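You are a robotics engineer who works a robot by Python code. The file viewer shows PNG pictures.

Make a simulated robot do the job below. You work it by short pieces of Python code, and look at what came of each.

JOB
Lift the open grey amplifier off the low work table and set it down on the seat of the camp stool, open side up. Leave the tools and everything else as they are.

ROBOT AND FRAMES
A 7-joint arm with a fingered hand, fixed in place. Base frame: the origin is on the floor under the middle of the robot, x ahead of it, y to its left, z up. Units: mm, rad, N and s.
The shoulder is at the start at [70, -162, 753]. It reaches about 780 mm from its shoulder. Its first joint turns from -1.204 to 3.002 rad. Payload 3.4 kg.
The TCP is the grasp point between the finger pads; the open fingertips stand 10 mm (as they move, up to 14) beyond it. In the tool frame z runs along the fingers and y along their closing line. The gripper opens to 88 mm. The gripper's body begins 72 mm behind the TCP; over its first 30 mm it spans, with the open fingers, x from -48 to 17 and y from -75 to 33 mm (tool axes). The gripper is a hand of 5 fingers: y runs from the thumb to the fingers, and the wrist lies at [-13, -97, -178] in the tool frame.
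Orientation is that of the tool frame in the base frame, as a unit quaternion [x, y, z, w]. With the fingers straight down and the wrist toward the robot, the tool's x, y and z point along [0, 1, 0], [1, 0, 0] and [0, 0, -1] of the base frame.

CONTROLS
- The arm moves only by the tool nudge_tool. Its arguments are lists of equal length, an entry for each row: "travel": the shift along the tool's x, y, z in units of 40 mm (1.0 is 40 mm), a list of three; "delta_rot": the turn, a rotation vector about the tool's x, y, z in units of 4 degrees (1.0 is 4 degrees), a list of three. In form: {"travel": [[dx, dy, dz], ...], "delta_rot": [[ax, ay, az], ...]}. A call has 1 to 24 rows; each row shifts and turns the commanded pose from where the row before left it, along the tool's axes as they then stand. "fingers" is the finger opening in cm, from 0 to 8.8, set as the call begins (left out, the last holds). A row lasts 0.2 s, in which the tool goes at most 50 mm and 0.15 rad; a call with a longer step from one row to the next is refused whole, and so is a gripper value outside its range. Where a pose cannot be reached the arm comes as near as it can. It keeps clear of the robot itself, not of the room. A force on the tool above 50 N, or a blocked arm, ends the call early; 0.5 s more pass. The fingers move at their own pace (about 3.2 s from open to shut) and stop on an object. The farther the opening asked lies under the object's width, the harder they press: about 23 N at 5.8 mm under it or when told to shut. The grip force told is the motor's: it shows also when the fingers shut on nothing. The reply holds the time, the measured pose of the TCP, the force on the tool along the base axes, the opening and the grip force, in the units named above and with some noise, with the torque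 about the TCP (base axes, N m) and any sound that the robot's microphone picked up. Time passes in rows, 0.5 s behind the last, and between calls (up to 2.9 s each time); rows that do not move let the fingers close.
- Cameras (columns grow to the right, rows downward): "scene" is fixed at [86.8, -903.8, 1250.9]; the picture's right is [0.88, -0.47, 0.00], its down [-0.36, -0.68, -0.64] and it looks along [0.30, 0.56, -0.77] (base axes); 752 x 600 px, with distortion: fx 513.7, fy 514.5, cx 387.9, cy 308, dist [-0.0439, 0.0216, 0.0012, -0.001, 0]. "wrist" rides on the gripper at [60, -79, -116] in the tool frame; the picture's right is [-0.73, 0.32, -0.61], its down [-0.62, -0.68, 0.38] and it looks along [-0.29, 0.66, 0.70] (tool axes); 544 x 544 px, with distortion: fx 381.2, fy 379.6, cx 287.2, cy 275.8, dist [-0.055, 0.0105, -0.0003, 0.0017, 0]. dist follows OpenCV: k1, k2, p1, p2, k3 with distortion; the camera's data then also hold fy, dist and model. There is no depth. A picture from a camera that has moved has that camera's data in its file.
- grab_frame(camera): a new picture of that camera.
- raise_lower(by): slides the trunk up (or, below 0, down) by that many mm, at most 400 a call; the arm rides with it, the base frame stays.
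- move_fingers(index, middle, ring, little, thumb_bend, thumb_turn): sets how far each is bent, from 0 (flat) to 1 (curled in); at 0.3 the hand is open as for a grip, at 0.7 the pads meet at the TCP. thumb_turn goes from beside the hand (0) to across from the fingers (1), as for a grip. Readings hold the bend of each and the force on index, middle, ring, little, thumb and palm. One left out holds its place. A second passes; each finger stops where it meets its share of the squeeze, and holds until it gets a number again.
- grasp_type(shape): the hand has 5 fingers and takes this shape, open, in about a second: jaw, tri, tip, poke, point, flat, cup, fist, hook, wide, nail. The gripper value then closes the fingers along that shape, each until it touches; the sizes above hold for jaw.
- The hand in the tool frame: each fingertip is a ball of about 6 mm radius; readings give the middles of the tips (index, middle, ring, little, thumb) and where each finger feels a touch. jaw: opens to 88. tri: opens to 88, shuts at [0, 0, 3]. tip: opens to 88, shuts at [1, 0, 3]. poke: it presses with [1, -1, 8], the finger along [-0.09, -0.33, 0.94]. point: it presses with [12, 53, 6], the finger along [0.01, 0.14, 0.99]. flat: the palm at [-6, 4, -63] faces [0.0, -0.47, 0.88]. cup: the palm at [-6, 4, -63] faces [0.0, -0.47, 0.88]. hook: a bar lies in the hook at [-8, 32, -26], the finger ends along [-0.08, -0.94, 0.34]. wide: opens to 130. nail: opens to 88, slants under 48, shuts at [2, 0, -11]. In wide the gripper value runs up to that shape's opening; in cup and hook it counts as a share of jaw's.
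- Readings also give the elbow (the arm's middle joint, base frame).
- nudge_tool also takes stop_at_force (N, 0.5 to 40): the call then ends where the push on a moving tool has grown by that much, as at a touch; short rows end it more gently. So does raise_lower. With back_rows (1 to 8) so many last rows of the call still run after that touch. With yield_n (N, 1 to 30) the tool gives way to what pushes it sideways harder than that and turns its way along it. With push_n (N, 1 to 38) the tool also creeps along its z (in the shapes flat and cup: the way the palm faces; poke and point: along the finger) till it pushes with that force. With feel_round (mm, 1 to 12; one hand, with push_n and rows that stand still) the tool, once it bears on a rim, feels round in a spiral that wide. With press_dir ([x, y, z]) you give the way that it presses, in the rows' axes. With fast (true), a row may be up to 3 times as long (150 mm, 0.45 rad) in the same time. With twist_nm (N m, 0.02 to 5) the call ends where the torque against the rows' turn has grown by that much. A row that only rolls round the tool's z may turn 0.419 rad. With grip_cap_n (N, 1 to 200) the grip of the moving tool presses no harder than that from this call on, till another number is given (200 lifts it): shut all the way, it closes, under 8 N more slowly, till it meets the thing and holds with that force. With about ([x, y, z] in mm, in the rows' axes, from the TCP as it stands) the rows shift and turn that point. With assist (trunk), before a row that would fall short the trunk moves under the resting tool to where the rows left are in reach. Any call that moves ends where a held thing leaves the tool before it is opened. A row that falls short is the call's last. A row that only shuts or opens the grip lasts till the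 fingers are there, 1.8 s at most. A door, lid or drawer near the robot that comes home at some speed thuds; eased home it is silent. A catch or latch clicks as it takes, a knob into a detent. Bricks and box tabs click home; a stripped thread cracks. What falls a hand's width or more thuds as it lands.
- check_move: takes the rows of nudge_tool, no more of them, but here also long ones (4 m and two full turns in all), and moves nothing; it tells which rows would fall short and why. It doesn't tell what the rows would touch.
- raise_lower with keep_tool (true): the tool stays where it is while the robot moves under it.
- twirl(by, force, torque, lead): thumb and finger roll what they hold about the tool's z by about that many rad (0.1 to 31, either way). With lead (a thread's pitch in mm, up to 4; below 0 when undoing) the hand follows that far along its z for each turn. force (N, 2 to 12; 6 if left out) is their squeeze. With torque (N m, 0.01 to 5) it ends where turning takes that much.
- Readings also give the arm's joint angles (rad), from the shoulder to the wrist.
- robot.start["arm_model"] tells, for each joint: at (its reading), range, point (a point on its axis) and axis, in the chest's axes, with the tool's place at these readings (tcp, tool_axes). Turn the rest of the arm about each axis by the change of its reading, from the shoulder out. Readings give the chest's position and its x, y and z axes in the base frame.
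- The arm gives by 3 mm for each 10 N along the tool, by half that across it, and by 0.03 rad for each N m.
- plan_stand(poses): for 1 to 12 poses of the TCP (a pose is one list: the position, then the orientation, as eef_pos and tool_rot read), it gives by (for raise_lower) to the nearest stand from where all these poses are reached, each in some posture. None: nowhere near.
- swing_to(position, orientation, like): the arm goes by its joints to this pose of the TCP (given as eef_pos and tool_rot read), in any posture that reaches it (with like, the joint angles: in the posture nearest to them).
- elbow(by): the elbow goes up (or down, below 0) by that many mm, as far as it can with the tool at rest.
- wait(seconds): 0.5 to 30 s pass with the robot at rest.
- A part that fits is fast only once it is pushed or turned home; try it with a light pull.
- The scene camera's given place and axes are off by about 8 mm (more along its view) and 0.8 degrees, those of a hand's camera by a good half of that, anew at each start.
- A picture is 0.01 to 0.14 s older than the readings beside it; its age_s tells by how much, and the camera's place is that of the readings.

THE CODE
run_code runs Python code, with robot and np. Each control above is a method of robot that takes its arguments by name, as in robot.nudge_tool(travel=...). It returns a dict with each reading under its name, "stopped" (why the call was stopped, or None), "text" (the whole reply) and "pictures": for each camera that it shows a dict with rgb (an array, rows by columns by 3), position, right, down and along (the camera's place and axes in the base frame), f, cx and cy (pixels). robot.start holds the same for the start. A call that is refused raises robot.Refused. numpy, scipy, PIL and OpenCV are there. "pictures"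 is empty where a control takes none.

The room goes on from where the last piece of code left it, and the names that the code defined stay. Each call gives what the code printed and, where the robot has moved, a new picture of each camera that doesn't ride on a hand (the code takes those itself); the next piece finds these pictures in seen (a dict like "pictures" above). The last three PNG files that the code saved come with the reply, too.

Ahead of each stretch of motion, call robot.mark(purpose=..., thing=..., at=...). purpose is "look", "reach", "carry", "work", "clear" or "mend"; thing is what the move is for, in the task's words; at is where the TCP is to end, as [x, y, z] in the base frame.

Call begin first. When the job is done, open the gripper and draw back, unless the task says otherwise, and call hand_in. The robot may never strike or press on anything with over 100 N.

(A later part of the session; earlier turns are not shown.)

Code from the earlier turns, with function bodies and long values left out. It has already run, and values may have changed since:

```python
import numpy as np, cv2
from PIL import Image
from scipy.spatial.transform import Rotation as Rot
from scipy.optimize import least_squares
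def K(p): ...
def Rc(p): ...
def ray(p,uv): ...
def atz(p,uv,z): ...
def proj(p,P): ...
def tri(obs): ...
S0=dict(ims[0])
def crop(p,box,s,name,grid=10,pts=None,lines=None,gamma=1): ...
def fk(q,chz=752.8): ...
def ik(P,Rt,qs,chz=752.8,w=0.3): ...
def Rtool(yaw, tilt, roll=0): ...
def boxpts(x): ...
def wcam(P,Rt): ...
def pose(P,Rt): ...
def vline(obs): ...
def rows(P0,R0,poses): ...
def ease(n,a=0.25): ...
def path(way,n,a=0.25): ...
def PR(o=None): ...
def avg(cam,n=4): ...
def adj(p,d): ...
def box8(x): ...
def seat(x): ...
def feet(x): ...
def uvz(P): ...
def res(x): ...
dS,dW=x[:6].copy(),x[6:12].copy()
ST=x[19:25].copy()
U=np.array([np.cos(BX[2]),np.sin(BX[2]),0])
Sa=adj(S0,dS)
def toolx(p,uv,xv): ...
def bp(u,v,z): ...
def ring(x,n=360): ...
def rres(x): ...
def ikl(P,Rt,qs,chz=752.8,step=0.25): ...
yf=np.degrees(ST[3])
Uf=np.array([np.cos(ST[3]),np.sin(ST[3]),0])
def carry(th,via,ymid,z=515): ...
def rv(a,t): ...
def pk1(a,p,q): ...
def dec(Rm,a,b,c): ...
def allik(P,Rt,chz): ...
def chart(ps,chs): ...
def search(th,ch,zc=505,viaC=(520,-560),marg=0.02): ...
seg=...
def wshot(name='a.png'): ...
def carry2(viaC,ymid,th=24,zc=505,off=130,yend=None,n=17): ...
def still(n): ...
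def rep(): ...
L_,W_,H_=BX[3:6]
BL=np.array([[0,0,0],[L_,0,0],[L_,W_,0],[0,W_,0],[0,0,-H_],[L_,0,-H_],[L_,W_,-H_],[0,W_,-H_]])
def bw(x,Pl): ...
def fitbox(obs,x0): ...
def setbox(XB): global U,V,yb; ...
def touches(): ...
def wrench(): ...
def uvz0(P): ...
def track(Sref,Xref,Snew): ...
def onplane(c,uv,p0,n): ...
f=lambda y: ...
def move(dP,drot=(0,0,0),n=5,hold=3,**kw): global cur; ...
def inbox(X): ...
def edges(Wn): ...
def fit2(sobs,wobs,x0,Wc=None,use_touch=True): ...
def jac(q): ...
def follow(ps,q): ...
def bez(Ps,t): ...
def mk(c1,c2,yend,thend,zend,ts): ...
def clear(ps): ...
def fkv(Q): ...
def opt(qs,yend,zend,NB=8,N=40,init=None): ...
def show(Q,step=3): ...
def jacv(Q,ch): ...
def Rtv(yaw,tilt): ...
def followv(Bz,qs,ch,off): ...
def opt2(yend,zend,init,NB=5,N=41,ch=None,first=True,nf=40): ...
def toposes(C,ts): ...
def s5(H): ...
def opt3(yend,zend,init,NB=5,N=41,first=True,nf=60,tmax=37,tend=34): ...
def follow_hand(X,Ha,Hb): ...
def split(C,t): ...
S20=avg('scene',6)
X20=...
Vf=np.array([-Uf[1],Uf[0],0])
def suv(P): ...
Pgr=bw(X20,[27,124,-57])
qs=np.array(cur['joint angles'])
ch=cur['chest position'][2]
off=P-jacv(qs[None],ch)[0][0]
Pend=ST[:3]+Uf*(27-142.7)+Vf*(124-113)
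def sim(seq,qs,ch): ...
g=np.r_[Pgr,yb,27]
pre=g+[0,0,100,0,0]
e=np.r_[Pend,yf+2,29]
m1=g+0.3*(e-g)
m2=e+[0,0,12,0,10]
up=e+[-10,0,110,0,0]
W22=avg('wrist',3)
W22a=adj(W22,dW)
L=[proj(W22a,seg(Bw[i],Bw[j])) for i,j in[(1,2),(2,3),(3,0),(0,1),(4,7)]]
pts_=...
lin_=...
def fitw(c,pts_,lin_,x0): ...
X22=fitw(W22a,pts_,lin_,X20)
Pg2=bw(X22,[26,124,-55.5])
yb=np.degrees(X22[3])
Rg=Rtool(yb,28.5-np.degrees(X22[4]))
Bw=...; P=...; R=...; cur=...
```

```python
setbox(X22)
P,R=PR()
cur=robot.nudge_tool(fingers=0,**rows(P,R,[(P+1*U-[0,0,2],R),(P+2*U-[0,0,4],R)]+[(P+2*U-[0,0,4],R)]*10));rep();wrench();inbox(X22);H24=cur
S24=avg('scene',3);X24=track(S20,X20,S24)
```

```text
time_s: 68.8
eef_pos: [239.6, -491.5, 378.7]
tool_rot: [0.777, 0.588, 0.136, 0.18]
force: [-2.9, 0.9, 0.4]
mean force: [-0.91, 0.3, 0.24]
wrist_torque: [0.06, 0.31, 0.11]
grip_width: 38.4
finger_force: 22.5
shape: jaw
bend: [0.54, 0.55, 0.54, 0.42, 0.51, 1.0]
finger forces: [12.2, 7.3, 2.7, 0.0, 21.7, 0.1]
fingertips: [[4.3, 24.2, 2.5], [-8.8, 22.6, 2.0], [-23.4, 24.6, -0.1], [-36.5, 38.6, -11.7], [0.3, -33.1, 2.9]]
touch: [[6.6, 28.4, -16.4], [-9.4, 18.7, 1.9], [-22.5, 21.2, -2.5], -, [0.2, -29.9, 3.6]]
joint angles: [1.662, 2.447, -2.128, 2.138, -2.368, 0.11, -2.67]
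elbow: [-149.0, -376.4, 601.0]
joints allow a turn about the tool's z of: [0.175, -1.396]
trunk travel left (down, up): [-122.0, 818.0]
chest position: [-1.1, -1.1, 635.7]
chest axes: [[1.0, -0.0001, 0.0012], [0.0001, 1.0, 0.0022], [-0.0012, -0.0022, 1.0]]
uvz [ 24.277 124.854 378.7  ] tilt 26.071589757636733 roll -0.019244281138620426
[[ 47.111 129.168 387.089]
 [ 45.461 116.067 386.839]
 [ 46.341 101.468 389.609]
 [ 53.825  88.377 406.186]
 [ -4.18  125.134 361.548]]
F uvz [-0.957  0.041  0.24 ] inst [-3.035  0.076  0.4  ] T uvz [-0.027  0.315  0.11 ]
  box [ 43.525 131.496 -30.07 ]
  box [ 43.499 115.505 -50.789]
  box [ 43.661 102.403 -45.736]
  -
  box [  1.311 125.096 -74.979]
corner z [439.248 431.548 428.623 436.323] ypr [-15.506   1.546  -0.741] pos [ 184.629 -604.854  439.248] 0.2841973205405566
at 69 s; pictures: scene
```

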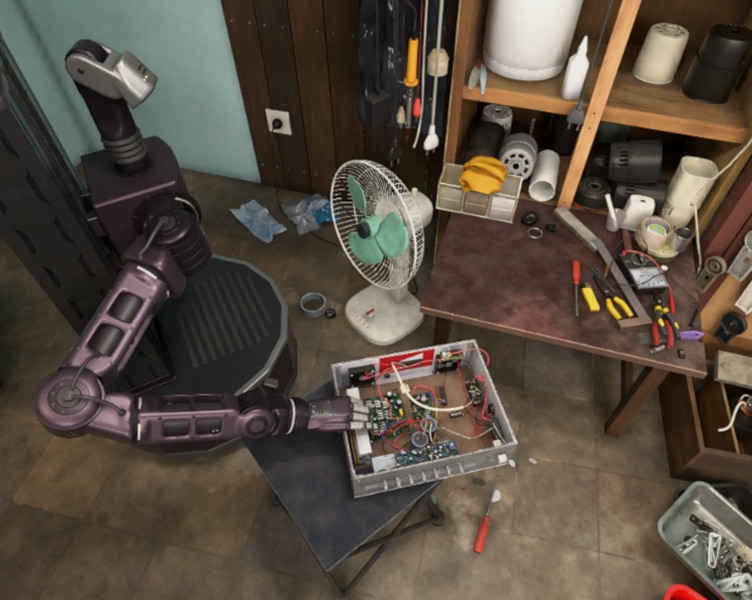

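```python
g=s5(cur);Pend=ST[:3]+Uf*(24-142.7)+Vf*(125-113);Pend[2]=g[2];e=np.r_[Pend,yf+3,28]
robot.mark(purpose='mend',thing='open grey amplifier',at=Pend.round().tolist())
m1=g+0.3*(e-g);m1[2]=g[2]+16;m1[4]=36
a=ease(12,.3);b=np.r_[ease(8,.3),[1]*4]
ps=[]
for ai,bi in zip(a**1.3,b):
    s=g+(m1-g)*[ai,ai,bi,ai,bi];ps.append((s[:3],Rtool(s[3],s[4])))
P,R=PR();rw=rows(P,R,ps);c=robot.check_move(**rw)['text'];print(c)
if c.startswith('every'):
    cur=robot.nudge_tool(**rw);rep();wrench();H25=cur
    S25=avg('scene',3);X25=follow_hand(X22,H24,H25);X25[4]=0.02
    crop(S25,(280,320,520,530),5,'b.png',pts=proj(Sa,bw(X25,BL[:6])));W25=wshot()
```

```text
every row is in reach
fingertips at the last pose, as now bent (base frame): [[219.0, -499.0, 406.0], [215.0, -513.0, 405.0], [214.0, -527.0, 409.0], [217.0, -540.0, 427.0], [173.0, -499.0, 372.0]]
time_s: 71.5
eef_pos: [198.2, -500.8, 393.7]
tool_rot: [0.714, 0.628, 0.203, 0.233]
force: [-0.4, 0.3, -13.0]
wrist_torque: [0.41, 1.33, 0.0]
grip_width: 38.4
finger_force: 23.0
shape: jaw
bend: [0.53, 0.54, 0.52, 0.49, 0.51, 1.0]
finger forces: [13.8, 11.3, 6.4, 0.0, 31.7, 0.0]
fingertips: [[5.2, 25.9, 2.6], [-8.8, 22.1, 5.1], [-23.5, 26.0, 1.1], [-35.5, 31.7, -9.7], [-1.3, -37.3, 1.9]]
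touch: [[4.7, 27.2, -6.4], [-8.7, 20.5, 3.0], [-22.8, 24.0, -2.4], -, [-1.3, -34.2, 3.9]]
joint angles: [1.422, 2.447, -2.18, 1.967, -2.456, -0.482, -2.604]
elbow: [-151.3, -378.6, 650.8]
joints allow a turn about the tool's z of: [0.349, -1.047]
trunk travel left (down, up): [-122.0, 818.0]
chest position: [-0.9, -2.1, 634.7]
chest axes: [[1.0, 0.0, 0.0003], [0.0, 1.0, 0.004], [-0.0003, -0.004, 1.0]]
uvz [-13.027 104.634 393.7  ] tilt 36.006802376656545 roll -0.1584167465412534
[[  8.445 113.103 406.808]
 [  8.908  99.007 402.591]
 [ 11.852  84.598 408.16 ]
 [ 11.883  72.506 420.281]
 [-41.571  99.032 370.239]]
F uvz [ -0.467   0.18  -13.   ] inst [ -0.467   0.18  -13.   ] T uvz [0.032 1.391 0.   ]
at 72 s; pictures: scene, b.png, a.png
```

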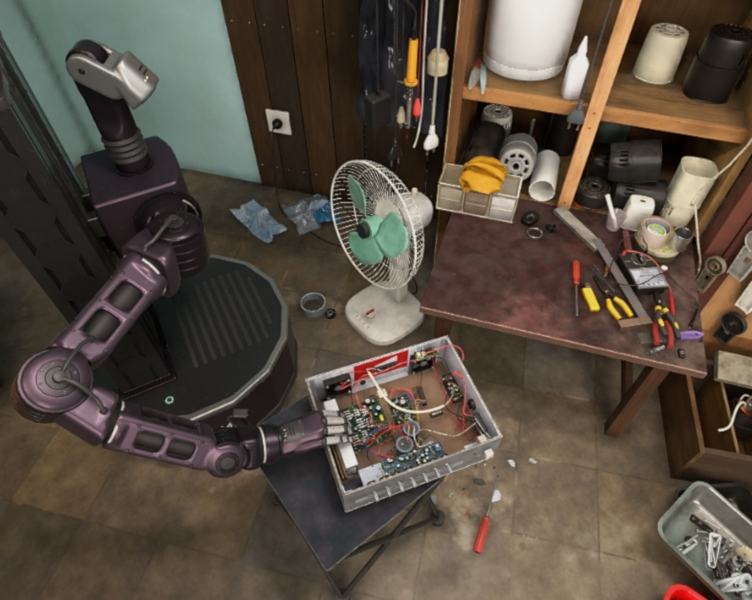

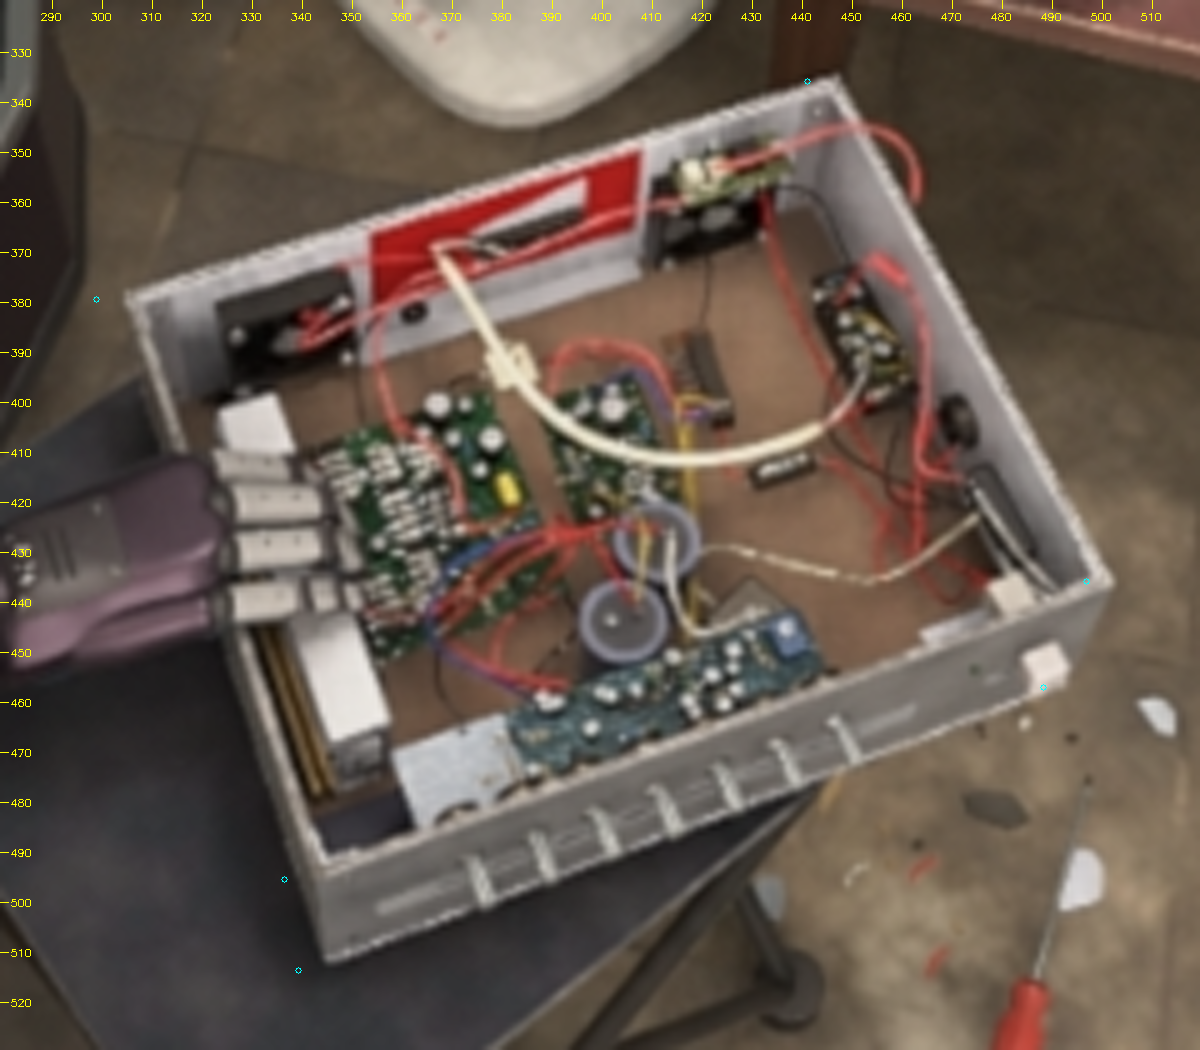

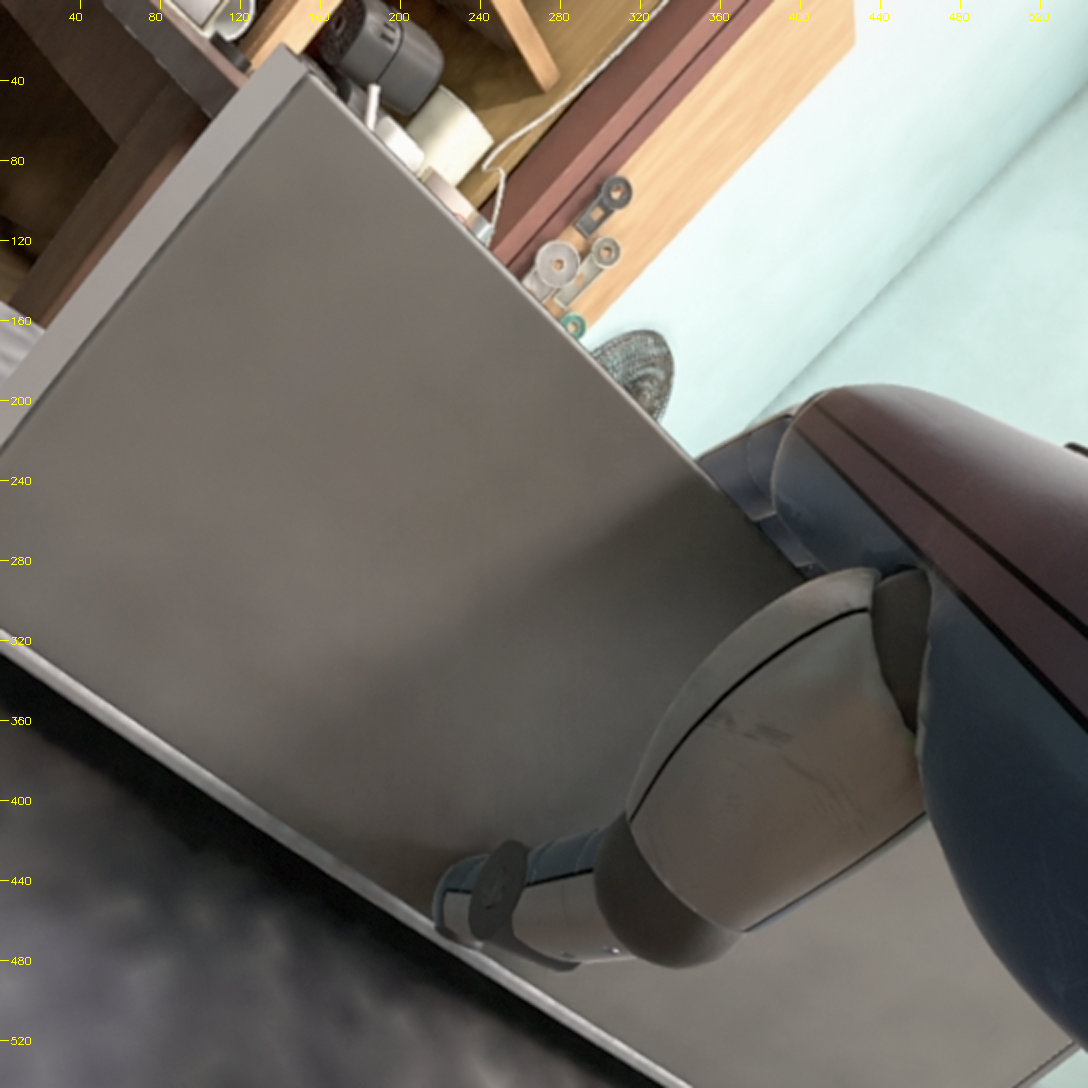

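```python
X25=fit2([(0,(344,493.7)),(1,(502.3,436)),(2,(447,334.5)),(3,(304.3,378.3)),(4,(345,512.3))],[(3,(141.5,21.5))],X25,adj(W25,dW));inbox(X25)
B=suv(bw(X25,BL[4:]));print(B.round(1))
rest=suv(bw(X22,[35,113,-H_]))[2];print('rest level',rest)
ft=suv(bw(X25,[[255,30,-H_],[255,196,-H_],[30,30,-H_],[30,196,-H_]]))[:,2]-rest;print('feet above seat',ft)
P,R=PR();s0=s5(cur);BT=(bw(X25,BL)-P)@R;CT=BT[4:].mean(0)
dz=float(np.clip(13-ft.min(),0,18));yend=s0[3]+yf-np.degrees(X25[3]);Re=Rtool(yend,s0[4]);Pe=ST[:3]-Re@CT;Pe[2]=P[2]+dz;print(dz,yend,Pe)
s1=np.r_[Pe,yend,s0[4]];a=ease(12,.3);b=np.r_[ease(4,.4),[1]*8]
ps=[]
for ai,bi in zip(a,b):
    s=s0+(s1-s0)*[ai,ai,bi,ai,bi];ps.append((s[:3],Rtool(s[3],s[4])))
rw=rows(P,R,ps);c=robot.check_move(**rw)['text'];print(c)
if c.startswith('every') and ft.min()>-8:
    cur=robot.nudge_tool(**rw);print(cur['text']);H26=cur
    S26=avg('scene',3);X26=follow_hand(X25,H25,H26)
    crop(S26,(220,335,480,590),4,'b.png',grid=20,pts=proj(Sa,bw(X26,BL[:6])));W26=wshot()
```

```text
[ 159.394 -623.997  444.671] [-7.346  1.46   0.587] [-0.2  2.3  1.2 -0.3 -0.7  1.7  1.8  0.5  1.6  0.4 -3.  -4.1 -0.5  0.1 -1.4]
  box [ 41.725 131.593 -30.112]
  box [ 42.115 118.044 -41.473]
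  box [ 41.598 104.029 -34.876]
  -
  box [ -0.747 125.033 -75.556]
[[ -72.8  -97.1   17.9]
 [ 200.1 -180.3   10.6]
 [ 266.1   36.1   12.9]
 [  -6.7  119.3   20.2]]
rest level 9.472987418796038
feet above seat [2.229 3.929 7.963 9.662]
10.770653998058435 9.686899400435944 [  94.617 -521.953  404.471]
every row is in reach
fingertips at the last pose, as now bent (base frame): [[114.0, -514.0, 416.0], [116.0, -528.0, 413.0], [118.0, -542.0, 418.0], [118.0, -555.0, 430.0], [65.0, -528.0, 380.0]]
time_s: 75.6
eef_pos: [94.1, -522.6, 402.8]
tool_rot: [0.611, 0.727, 0.238, 0.204]
force: [-0.1, -0.3, -12.7]
wrist_torque: [0.0, 1.39, -0.01]
grip_width: 42.0
finger_force: 23.0
shape: jaw
bend: [0.53, 0.54, 0.51, 0.49, 0.5, 1.0]
finger forces: [14.2, 12.6, 4.7, 0.0, 31.7, 0.0]
fingertips: [[5.2, 25.9, 2.6], [-9.0, 23.8, 4.0], [-23.7, 26.9, 1.7], [-35.5, 31.7, -9.7], [-0.1, -36.6, 2.6]]
touch: [[4.9, 26.6, -5.6], [-9.2, 21.3, 1.9], [-22.5, 25.4, -2.3], -, [-0.5, -34.3, 3.7]]
joint angles: [1.141, 2.311, -2.318, 1.522, -2.566, -1.244, -2.529]
elbow: [-116.2, -403.2, 695.3]
joints allow a turn about the tool's z of: [4.363, -0.349]
trunk travel left (down, up): [-122.0, 818.0]
chest position: [-1.1, -2.3, 635.1]
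chest axes: [[1.0, 0.0, 0.0006], [0.0, 1.0, 0.0042], [-0.0006, -0.0042, 1.0]]
at 76 s; pictures: scene, b.png, a.png
```

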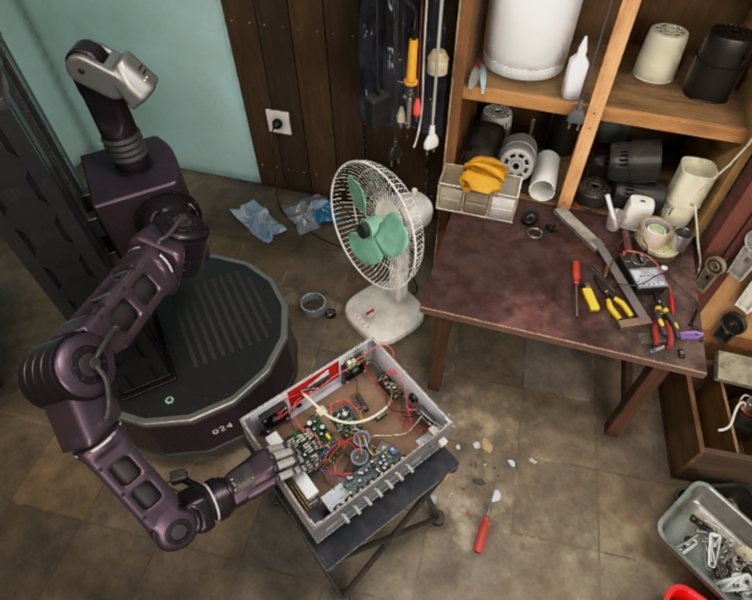

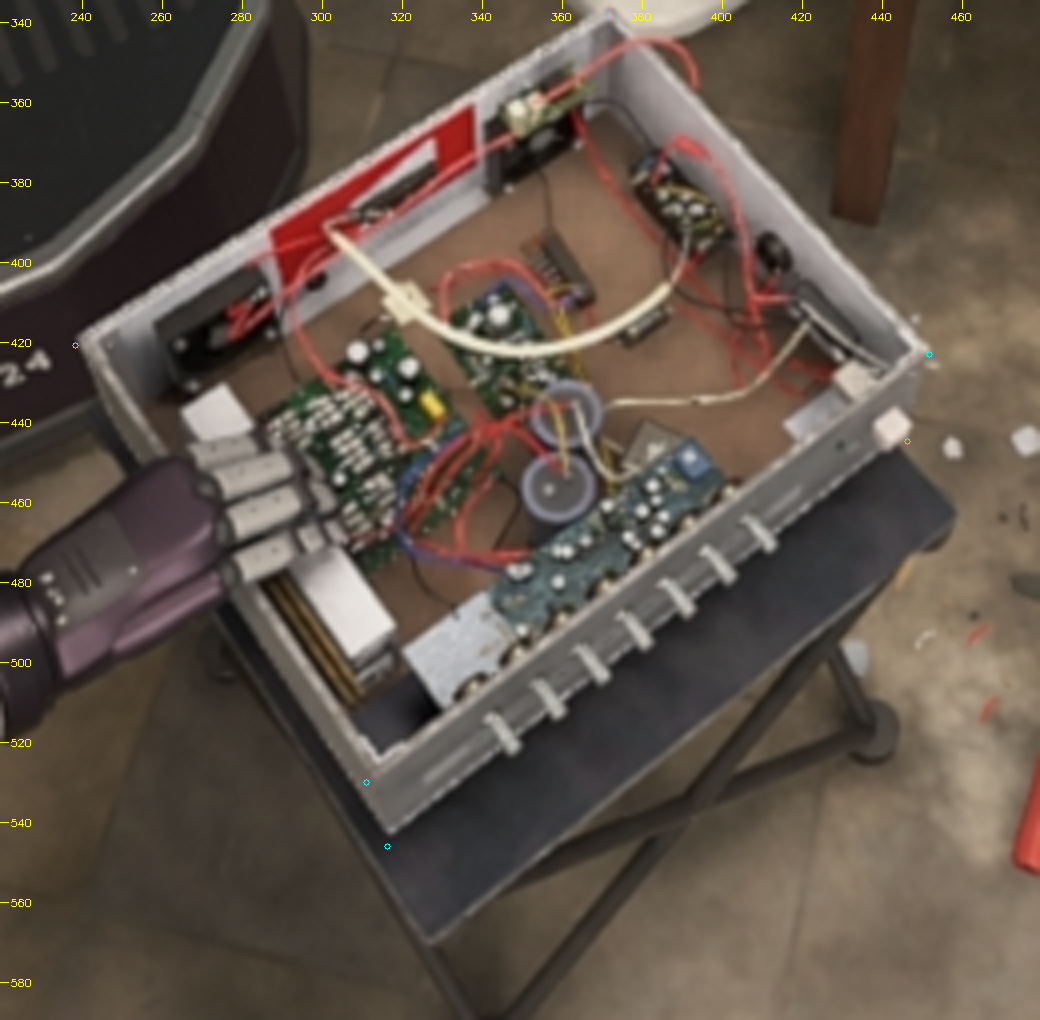

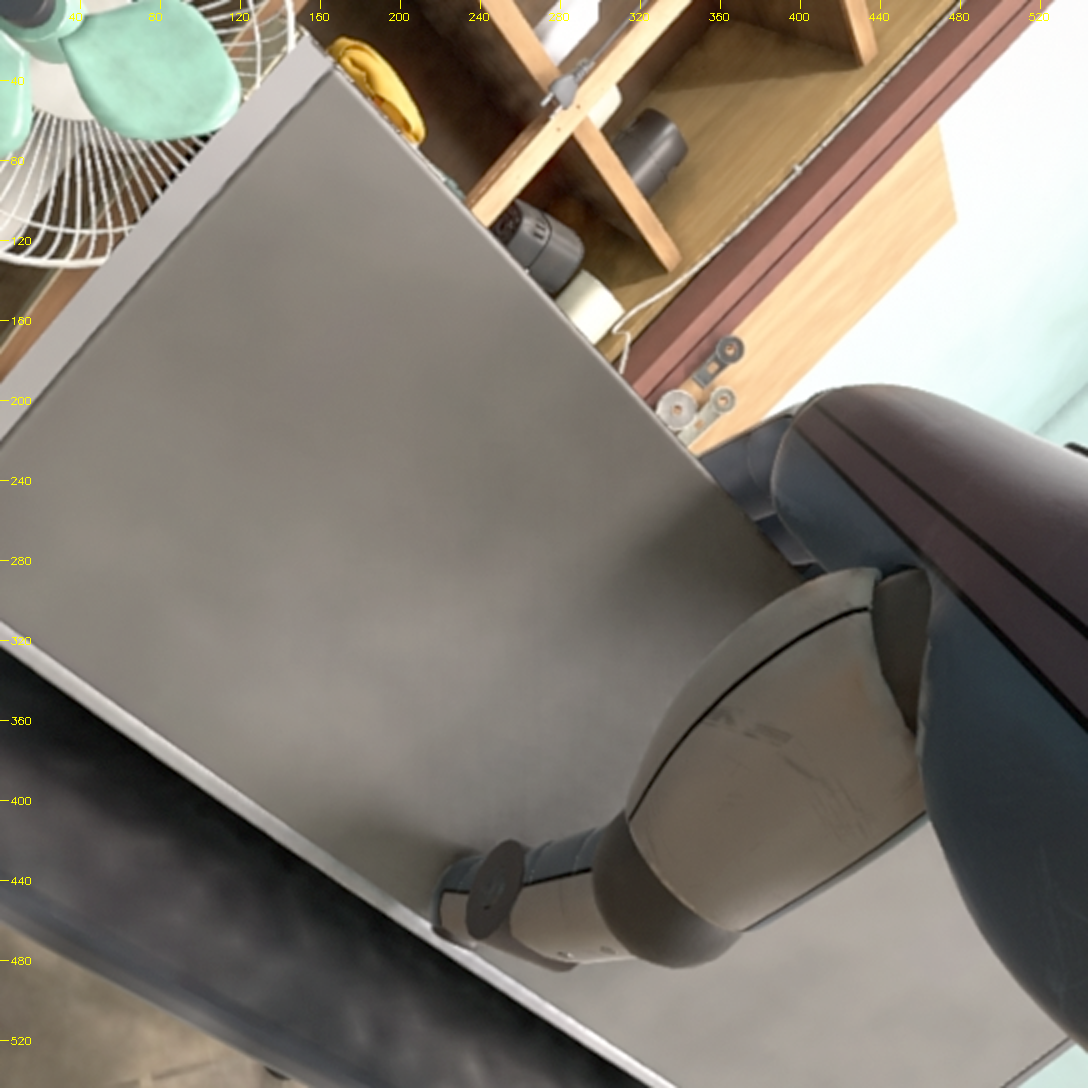

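```python
ob=np.array([(313,527),(451,421.7),(372,337),(239.5,418.5),(317,543.3)])
f=lambda y:(proj(Sa,bw(np.r_[y[:2],X26[2],y[2],X26[4:]],BL[:5]))-ob).ravel()
r=least_squares(f,X26[[0,1,3]]);Xs=np.r_[r.x[:2],X26[2],r.x[2],X26[4:]];cc=bw(Xs,BL[4:]).mean(0);print(suv(cc),np.degrees(Xs[3]))
d=np.clip(ST[:2]-cc[:2],-8,8)*0.7+2*Uf[:2]
P,R=PR();s0=s5(cur);s1=s0+[d[0],d[1],-22.5,0,-4];ps=[]
for ai in ease(9,.3):
    s=s0+(s1-s0)*[min(1,2*ai),min(1,2*ai),ai,ai,ai**2];ps.append((s[:3],Rtool(s[3],s[4])))
ps+=[ps[-1]]*2
robot.mark(purpose='carry',thing='open grey amplifier',at=s1[:3].round().tolist())
cur=robot.nudge_tool(stop_at_force=16,**rows(P,R,ps));print(cur['text']);H27=cur
W27=wshot()
```

```text
[ 2.818  2.257 25.637] 9.873560734889184
time_s: 78.5
eef_pos: [93.7, -524.0, 383.4]
tool_rot: [0.614, 0.733, 0.224, 0.188]
force: [1.4, 0.0, -7.2]
mean force: [1.21, -0.03, -7.08]
wrist_torque: [-0.04, 0.46, 0.05]
grip_width: 38.9
finger_force: 23.1
shape: jaw
bend: [0.54, 0.55, 0.53, 0.49, 0.51, 1.0]
finger forces: [9.8, 10.1, 3.1, 0.0, 20.5, 0.0]
fingertips: [[6.2, 22.4, 2.7], [-8.1, 22.0, 3.0], [-23.7, 26.0, 0.7], [-35.5, 31.7, -9.7], [-1.2, -36.1, 2.1]]
touch: [[6.2, 24.1, -7.0], [-8.0, 19.5, 2.5], [-22.1, 22.8, -2.9], -, [-0.8, -33.0, 4.1]]
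joint angles: [1.157, 2.269, -2.36, 1.492, -2.562, -1.222, -2.545]
elbow: [-105.1, -413.1, 689.7]
joints allow a turn about the tool's z of: [1.222, -0.524]
trunk travel left (down, up): [-122.0, 818.0]
chest position: [-0.2, -3.0, 634.0]
chest axes: [[1.0, 0.0001, 0.0008], [-0.0001, 1.0, 0.0035], [-0.0008, -0.0035, 1.0]]
at 79 s; pictures: scene, a.png
```

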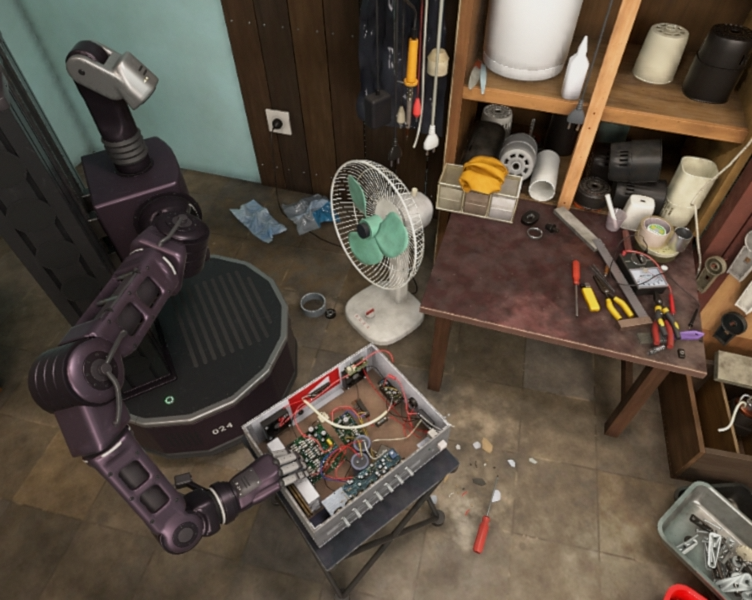

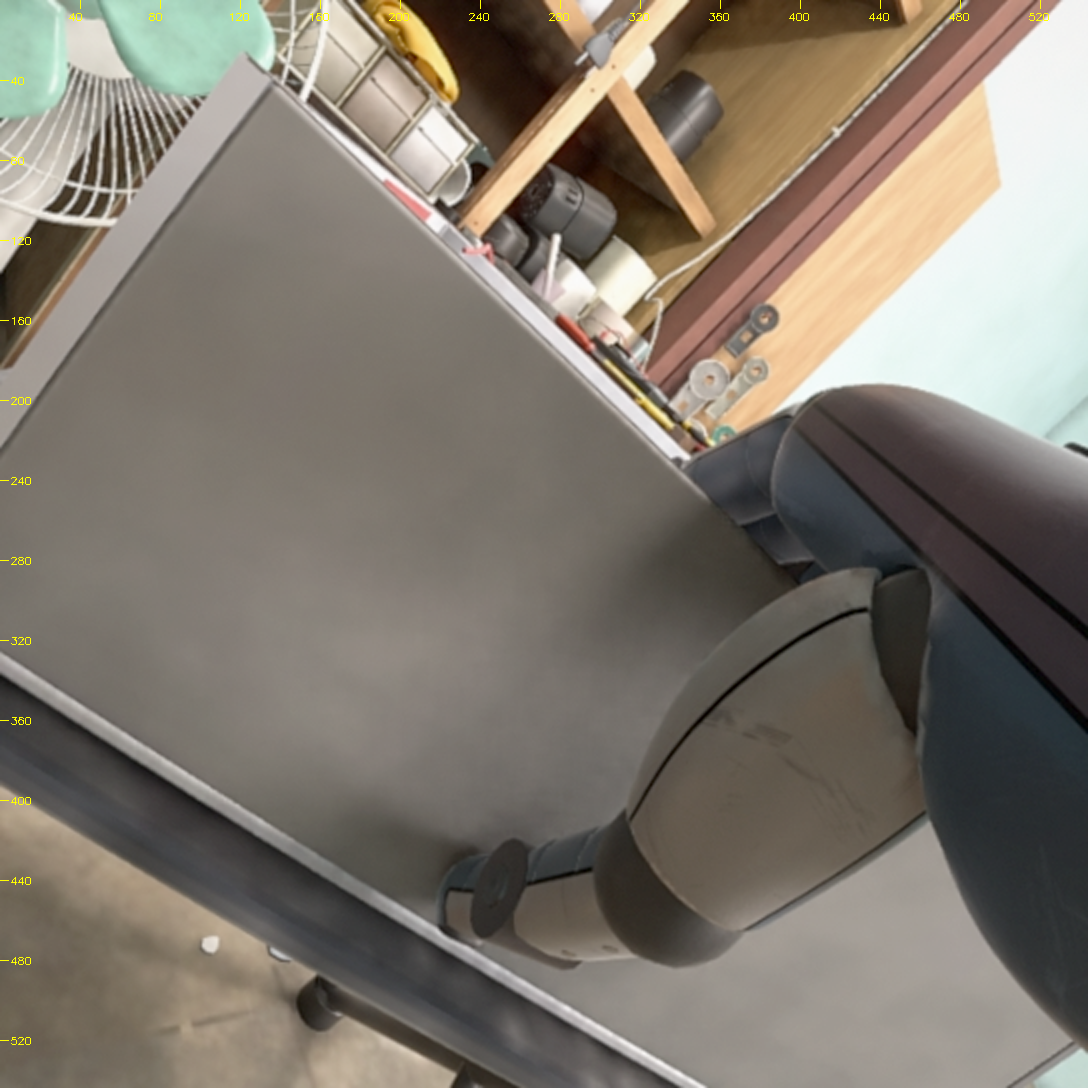

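```python
P,R=PR();Pup=P+[0,0,125]-40*Uf
robot.mark(purpose='clear',thing='open grey amplifier',at=Pup.round().tolist())
ps=[(P-[0,0,1.5],R)]+[(P-[0,0,2.5],R)]*8
cur=robot.nudge_tool(fingers=8.8,**rows(P,R,ps));print(cur['text'])
P,R=PR();y_=s5(cur)[3]
rw=rows(P,R,path([(P,R),(P+[0,0,50]-2*Uf,Rtool(y_,28)),(P+[0,0,100]-6*Uf,Rtool(y_-2,22)),(P+[0,0,160]-35*Uf,Rtool(y_-8,14))],11,.3))
c=robot.check_move(**rw)['text'];print(c)
if max(cur['finger forces'])<1 and cur['grip_width']>72 and c.startswith('every'):
    robot.mark(purpose='clear',thing='open grey amplifier',at=(P+[0,0,160]-35*Uf).round().tolist())
    cur=robot.nudge_tool(**rw);print(cur['text'])
    W28=wshot();S28=avg('scene',6);crop(S28,(220,335,480,590),4,'b.png',grid=20,pts=proj(Sa,seat(ST)))
    d=np.abs(S28['rgb'].astype(int)-S0['rgb']).max(2);Image.fromarray(np.clip(d*4,0,255).astype(np.uint8)).save('c.png')
```

```text
time_s: 81.1
eef_pos: [92.2, -524.1, 379.6]
tool_rot: [0.618, 0.735, 0.214, 0.178]
force: [-0.6, 0.0, -1.1]
mean force: [0.01, 0.21, -0.27]
wrist_torque: [0.02, 0.02, -0.01]
grip_width: 83.8
finger_force: 0.0
shape: jaw
bend: [0.3, 0.3, 0.3, 0.34, 0.33, 0.98]
finger forces: [0.0, 0.0, 0.1, 0.0, 0.1, 0.0]
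fingertips: [[4.9, 50.2, 2.3], [-9.1, 50.2, 2.9], [-23.1, 49.7, -0.8], [-35.4, 44.8, -14.5], [-0.1, -51.4, 1.5]]
joint angles: [1.178, 2.278, -2.351, 1.494, -2.606, -1.18, -2.515]
elbow: [-111.0, -410.0, 688.9]
joints allow a turn about the tool's z of: [1.222, -0.524]
trunk travel left (down, up): [-122.0, 818.0]
chest position: [-1.7, -2.1, 636.0]
chest axes: [[1.0, 0.0, 0.0013], [0.0, 1.0, 0.0026], [-0.0013, -0.0026, 1.0]]
every row is in reach
fingertips at the last pose, as now bent (base frame): [[107.0, -523.0, 549.0], [108.0, -537.0, 548.0], [108.0, -551.0, 551.0], [100.0, -564.0, 564.0], [10.0, -532.0, 525.0]]
time_s: 83.8
eef_pos: [57.9, -530.4, 539.6]
tool_rot: [0.69, 0.714, 0.087, 0.088]
force: [0.2, 0.0, -0.4]
wrist_torque: [0.02, 0.0, 0.0]
grip_width: 83.8
finger_force: 0.1
shape: jaw
bend: [0.3, 0.3, 0.3, 0.34, 0.33, 0.98]
finger forces: [0.0, 0.0, 0.1, 0.0, 0.1, 0.1]
fingertips: [[4.9, 50.2, 2.3], [-9.1, 50.2, 2.9], [-23.1, 49.7, -0.8], [-35.4, 44.8, -14.5], [-0.1, -51.4, 1.5]]
joint angles: [0.367, 2.566, -1.991, 1.728, -2.395, -1.244, -2.372]
elbow: [-29.7, -351.2, 857.9]
joints allow a turn about the tool's z of: [1.92, -0.524]
trunk travel left (down, up): [-122.0, 818.0]
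chest position: [0.3, -1.4, 635.2]
chest axes: [[1.0, 0.0, 0.0011], [0.0, 1.0, 0.0024], [-0.0011, -0.0024, 1.0]]
at 84 s; pictures: scene, a.png, b.png, c.png
```

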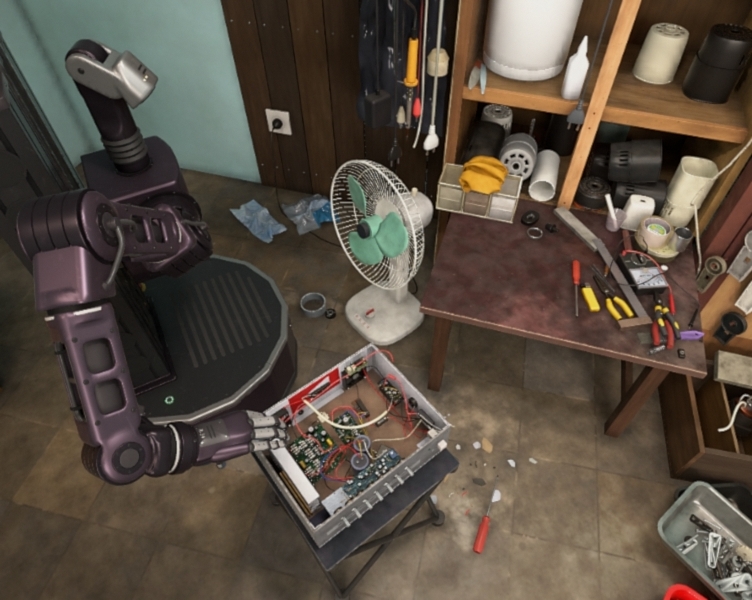

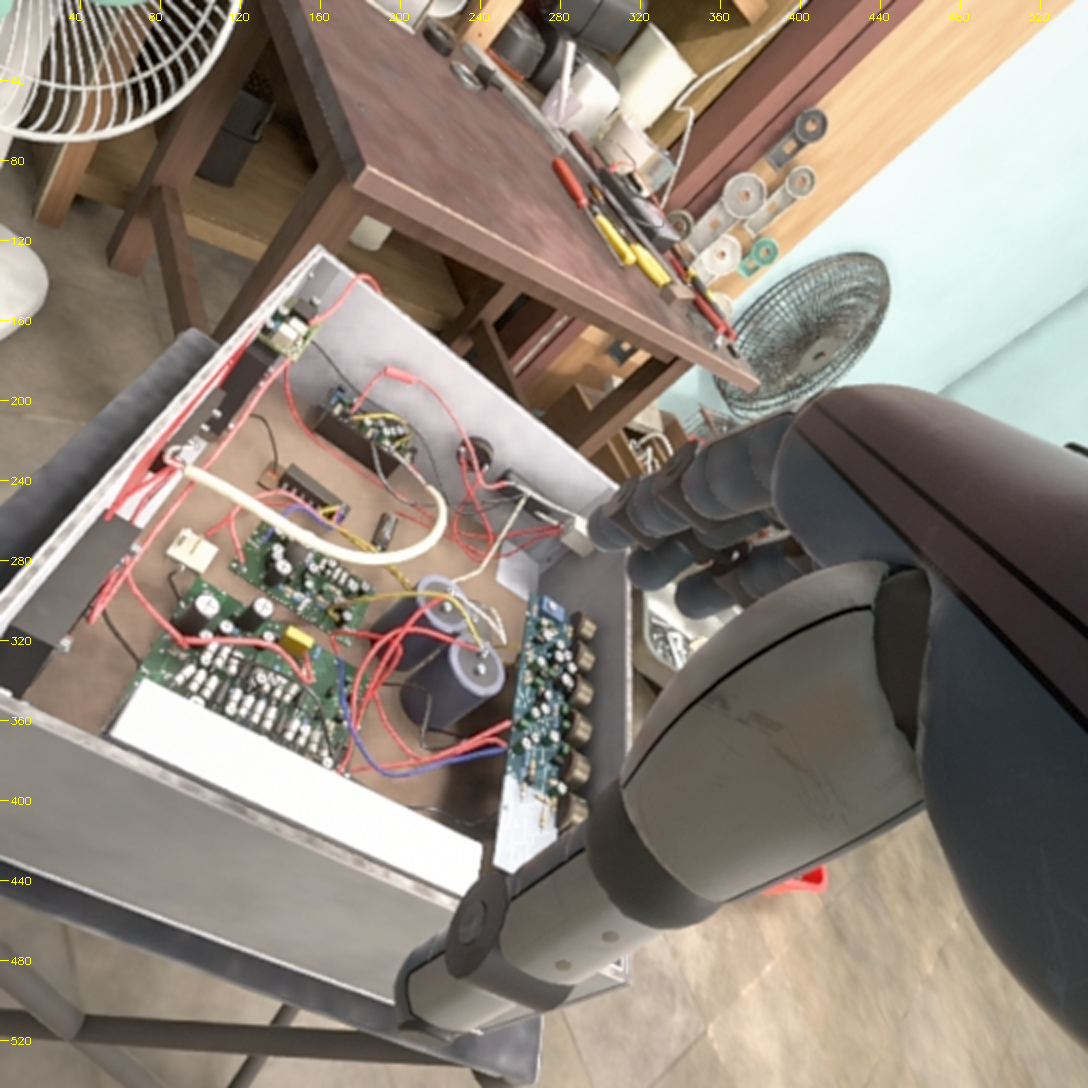

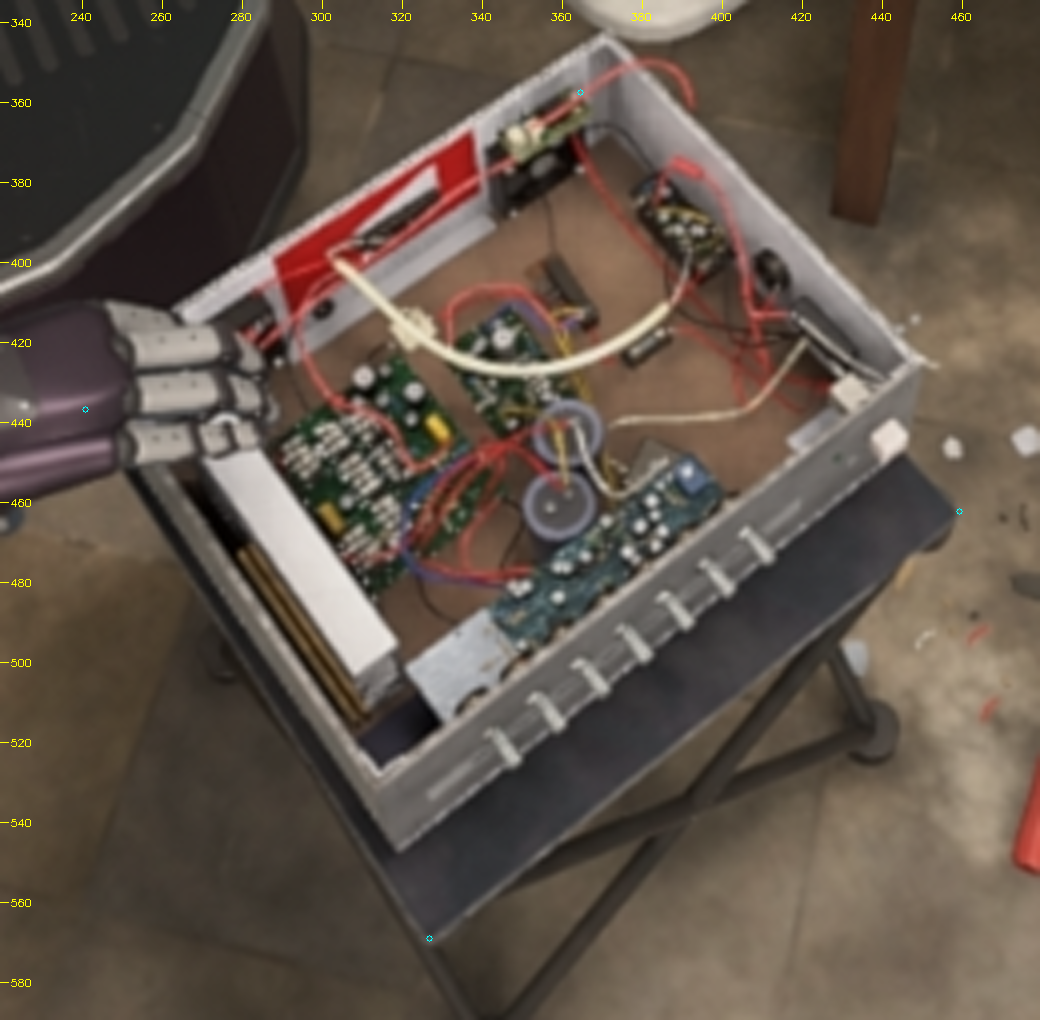

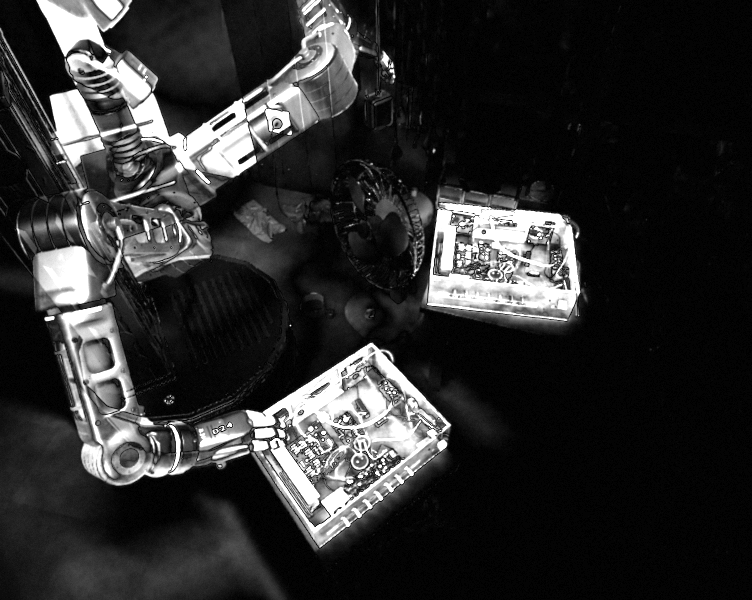

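```python
X28=fit2([(0,(314,531.3)),(1,(449.5,425)),(2,(371,342.3)),(4,(319,547.8))],[(2,(159,121.5)),(0,(315,491.5))],Xs-[0,0,20,0,0,0],adj(W28,dW),use_touch=False)
print(suv(bw(X28,BL[4:])).round(0),suv(bw(X28,BL[4:]).mean(0)))
g=lambda S,b:cv2.cvtColor(S['rgb'][b[1]:b[3],b[0]:b[2]],cv2.COLOR_RGB2GRAY).astype(np.float32)
for nm,b in [('adapter',(362,88,396,134)),('iron',(400,30,424,95)),('fan',(335,165,420,345)),('tools',(590,260,700,360))]: print(nm,cv2.phaseCorrelate(g(S0,b),g(S28,b)))
crop(np.hstack([S0['rgb'][0:180,345:460],S28['rgb'][0:180,345:460]]),(0,0,230,180),5,'a.png',grid=0,gamma=.6)
```

```text
[  95.504 -649.824  435.403] [10.503  0.738  0.048] [-0.6  0.8  1.4 -0.1 -0.7  0.5 -0.2 -0.8 -0.9 -0.2 -0.1 -1.5]
[[-139. -113.    9.]
 [ 146. -109.    5.]
 [ 142.  117.    5.]
 [-143.  113.    9.]] [1.548 1.97  6.856]
adapter ((-0.532429415816928, -1.0669136080480435), 0.7699303676684698)
iron ((-0.04616995821702119, -0.04654715662491071), 0.9932437517024852)
fan ((0.04050706429923423, -0.04206408609476853), 0.9616875772122984)
tools ((-0.012860690234077765, -0.0037646411435758864), 0.9993738203843434)
at 84 s; pictures: a.png
```

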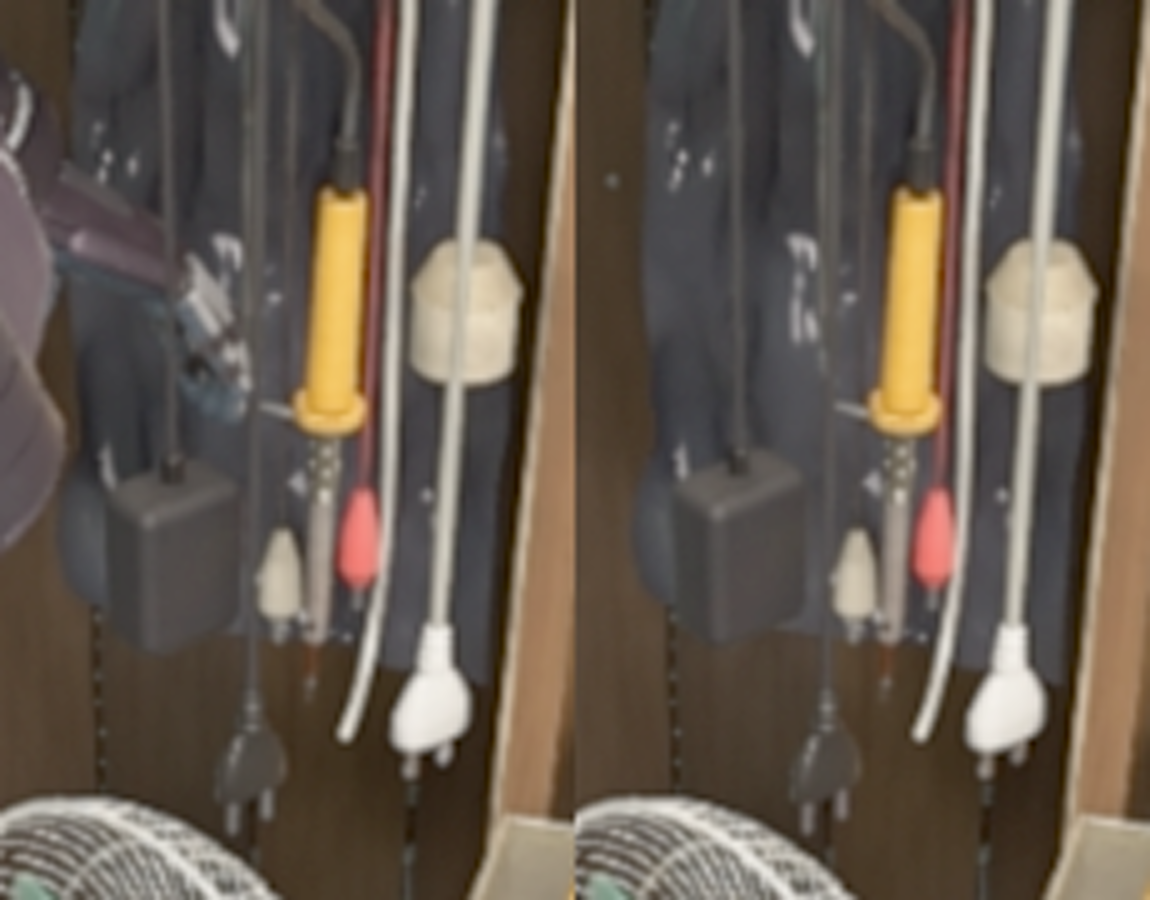

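Request:
hand_in()

```text
Handed in.
```

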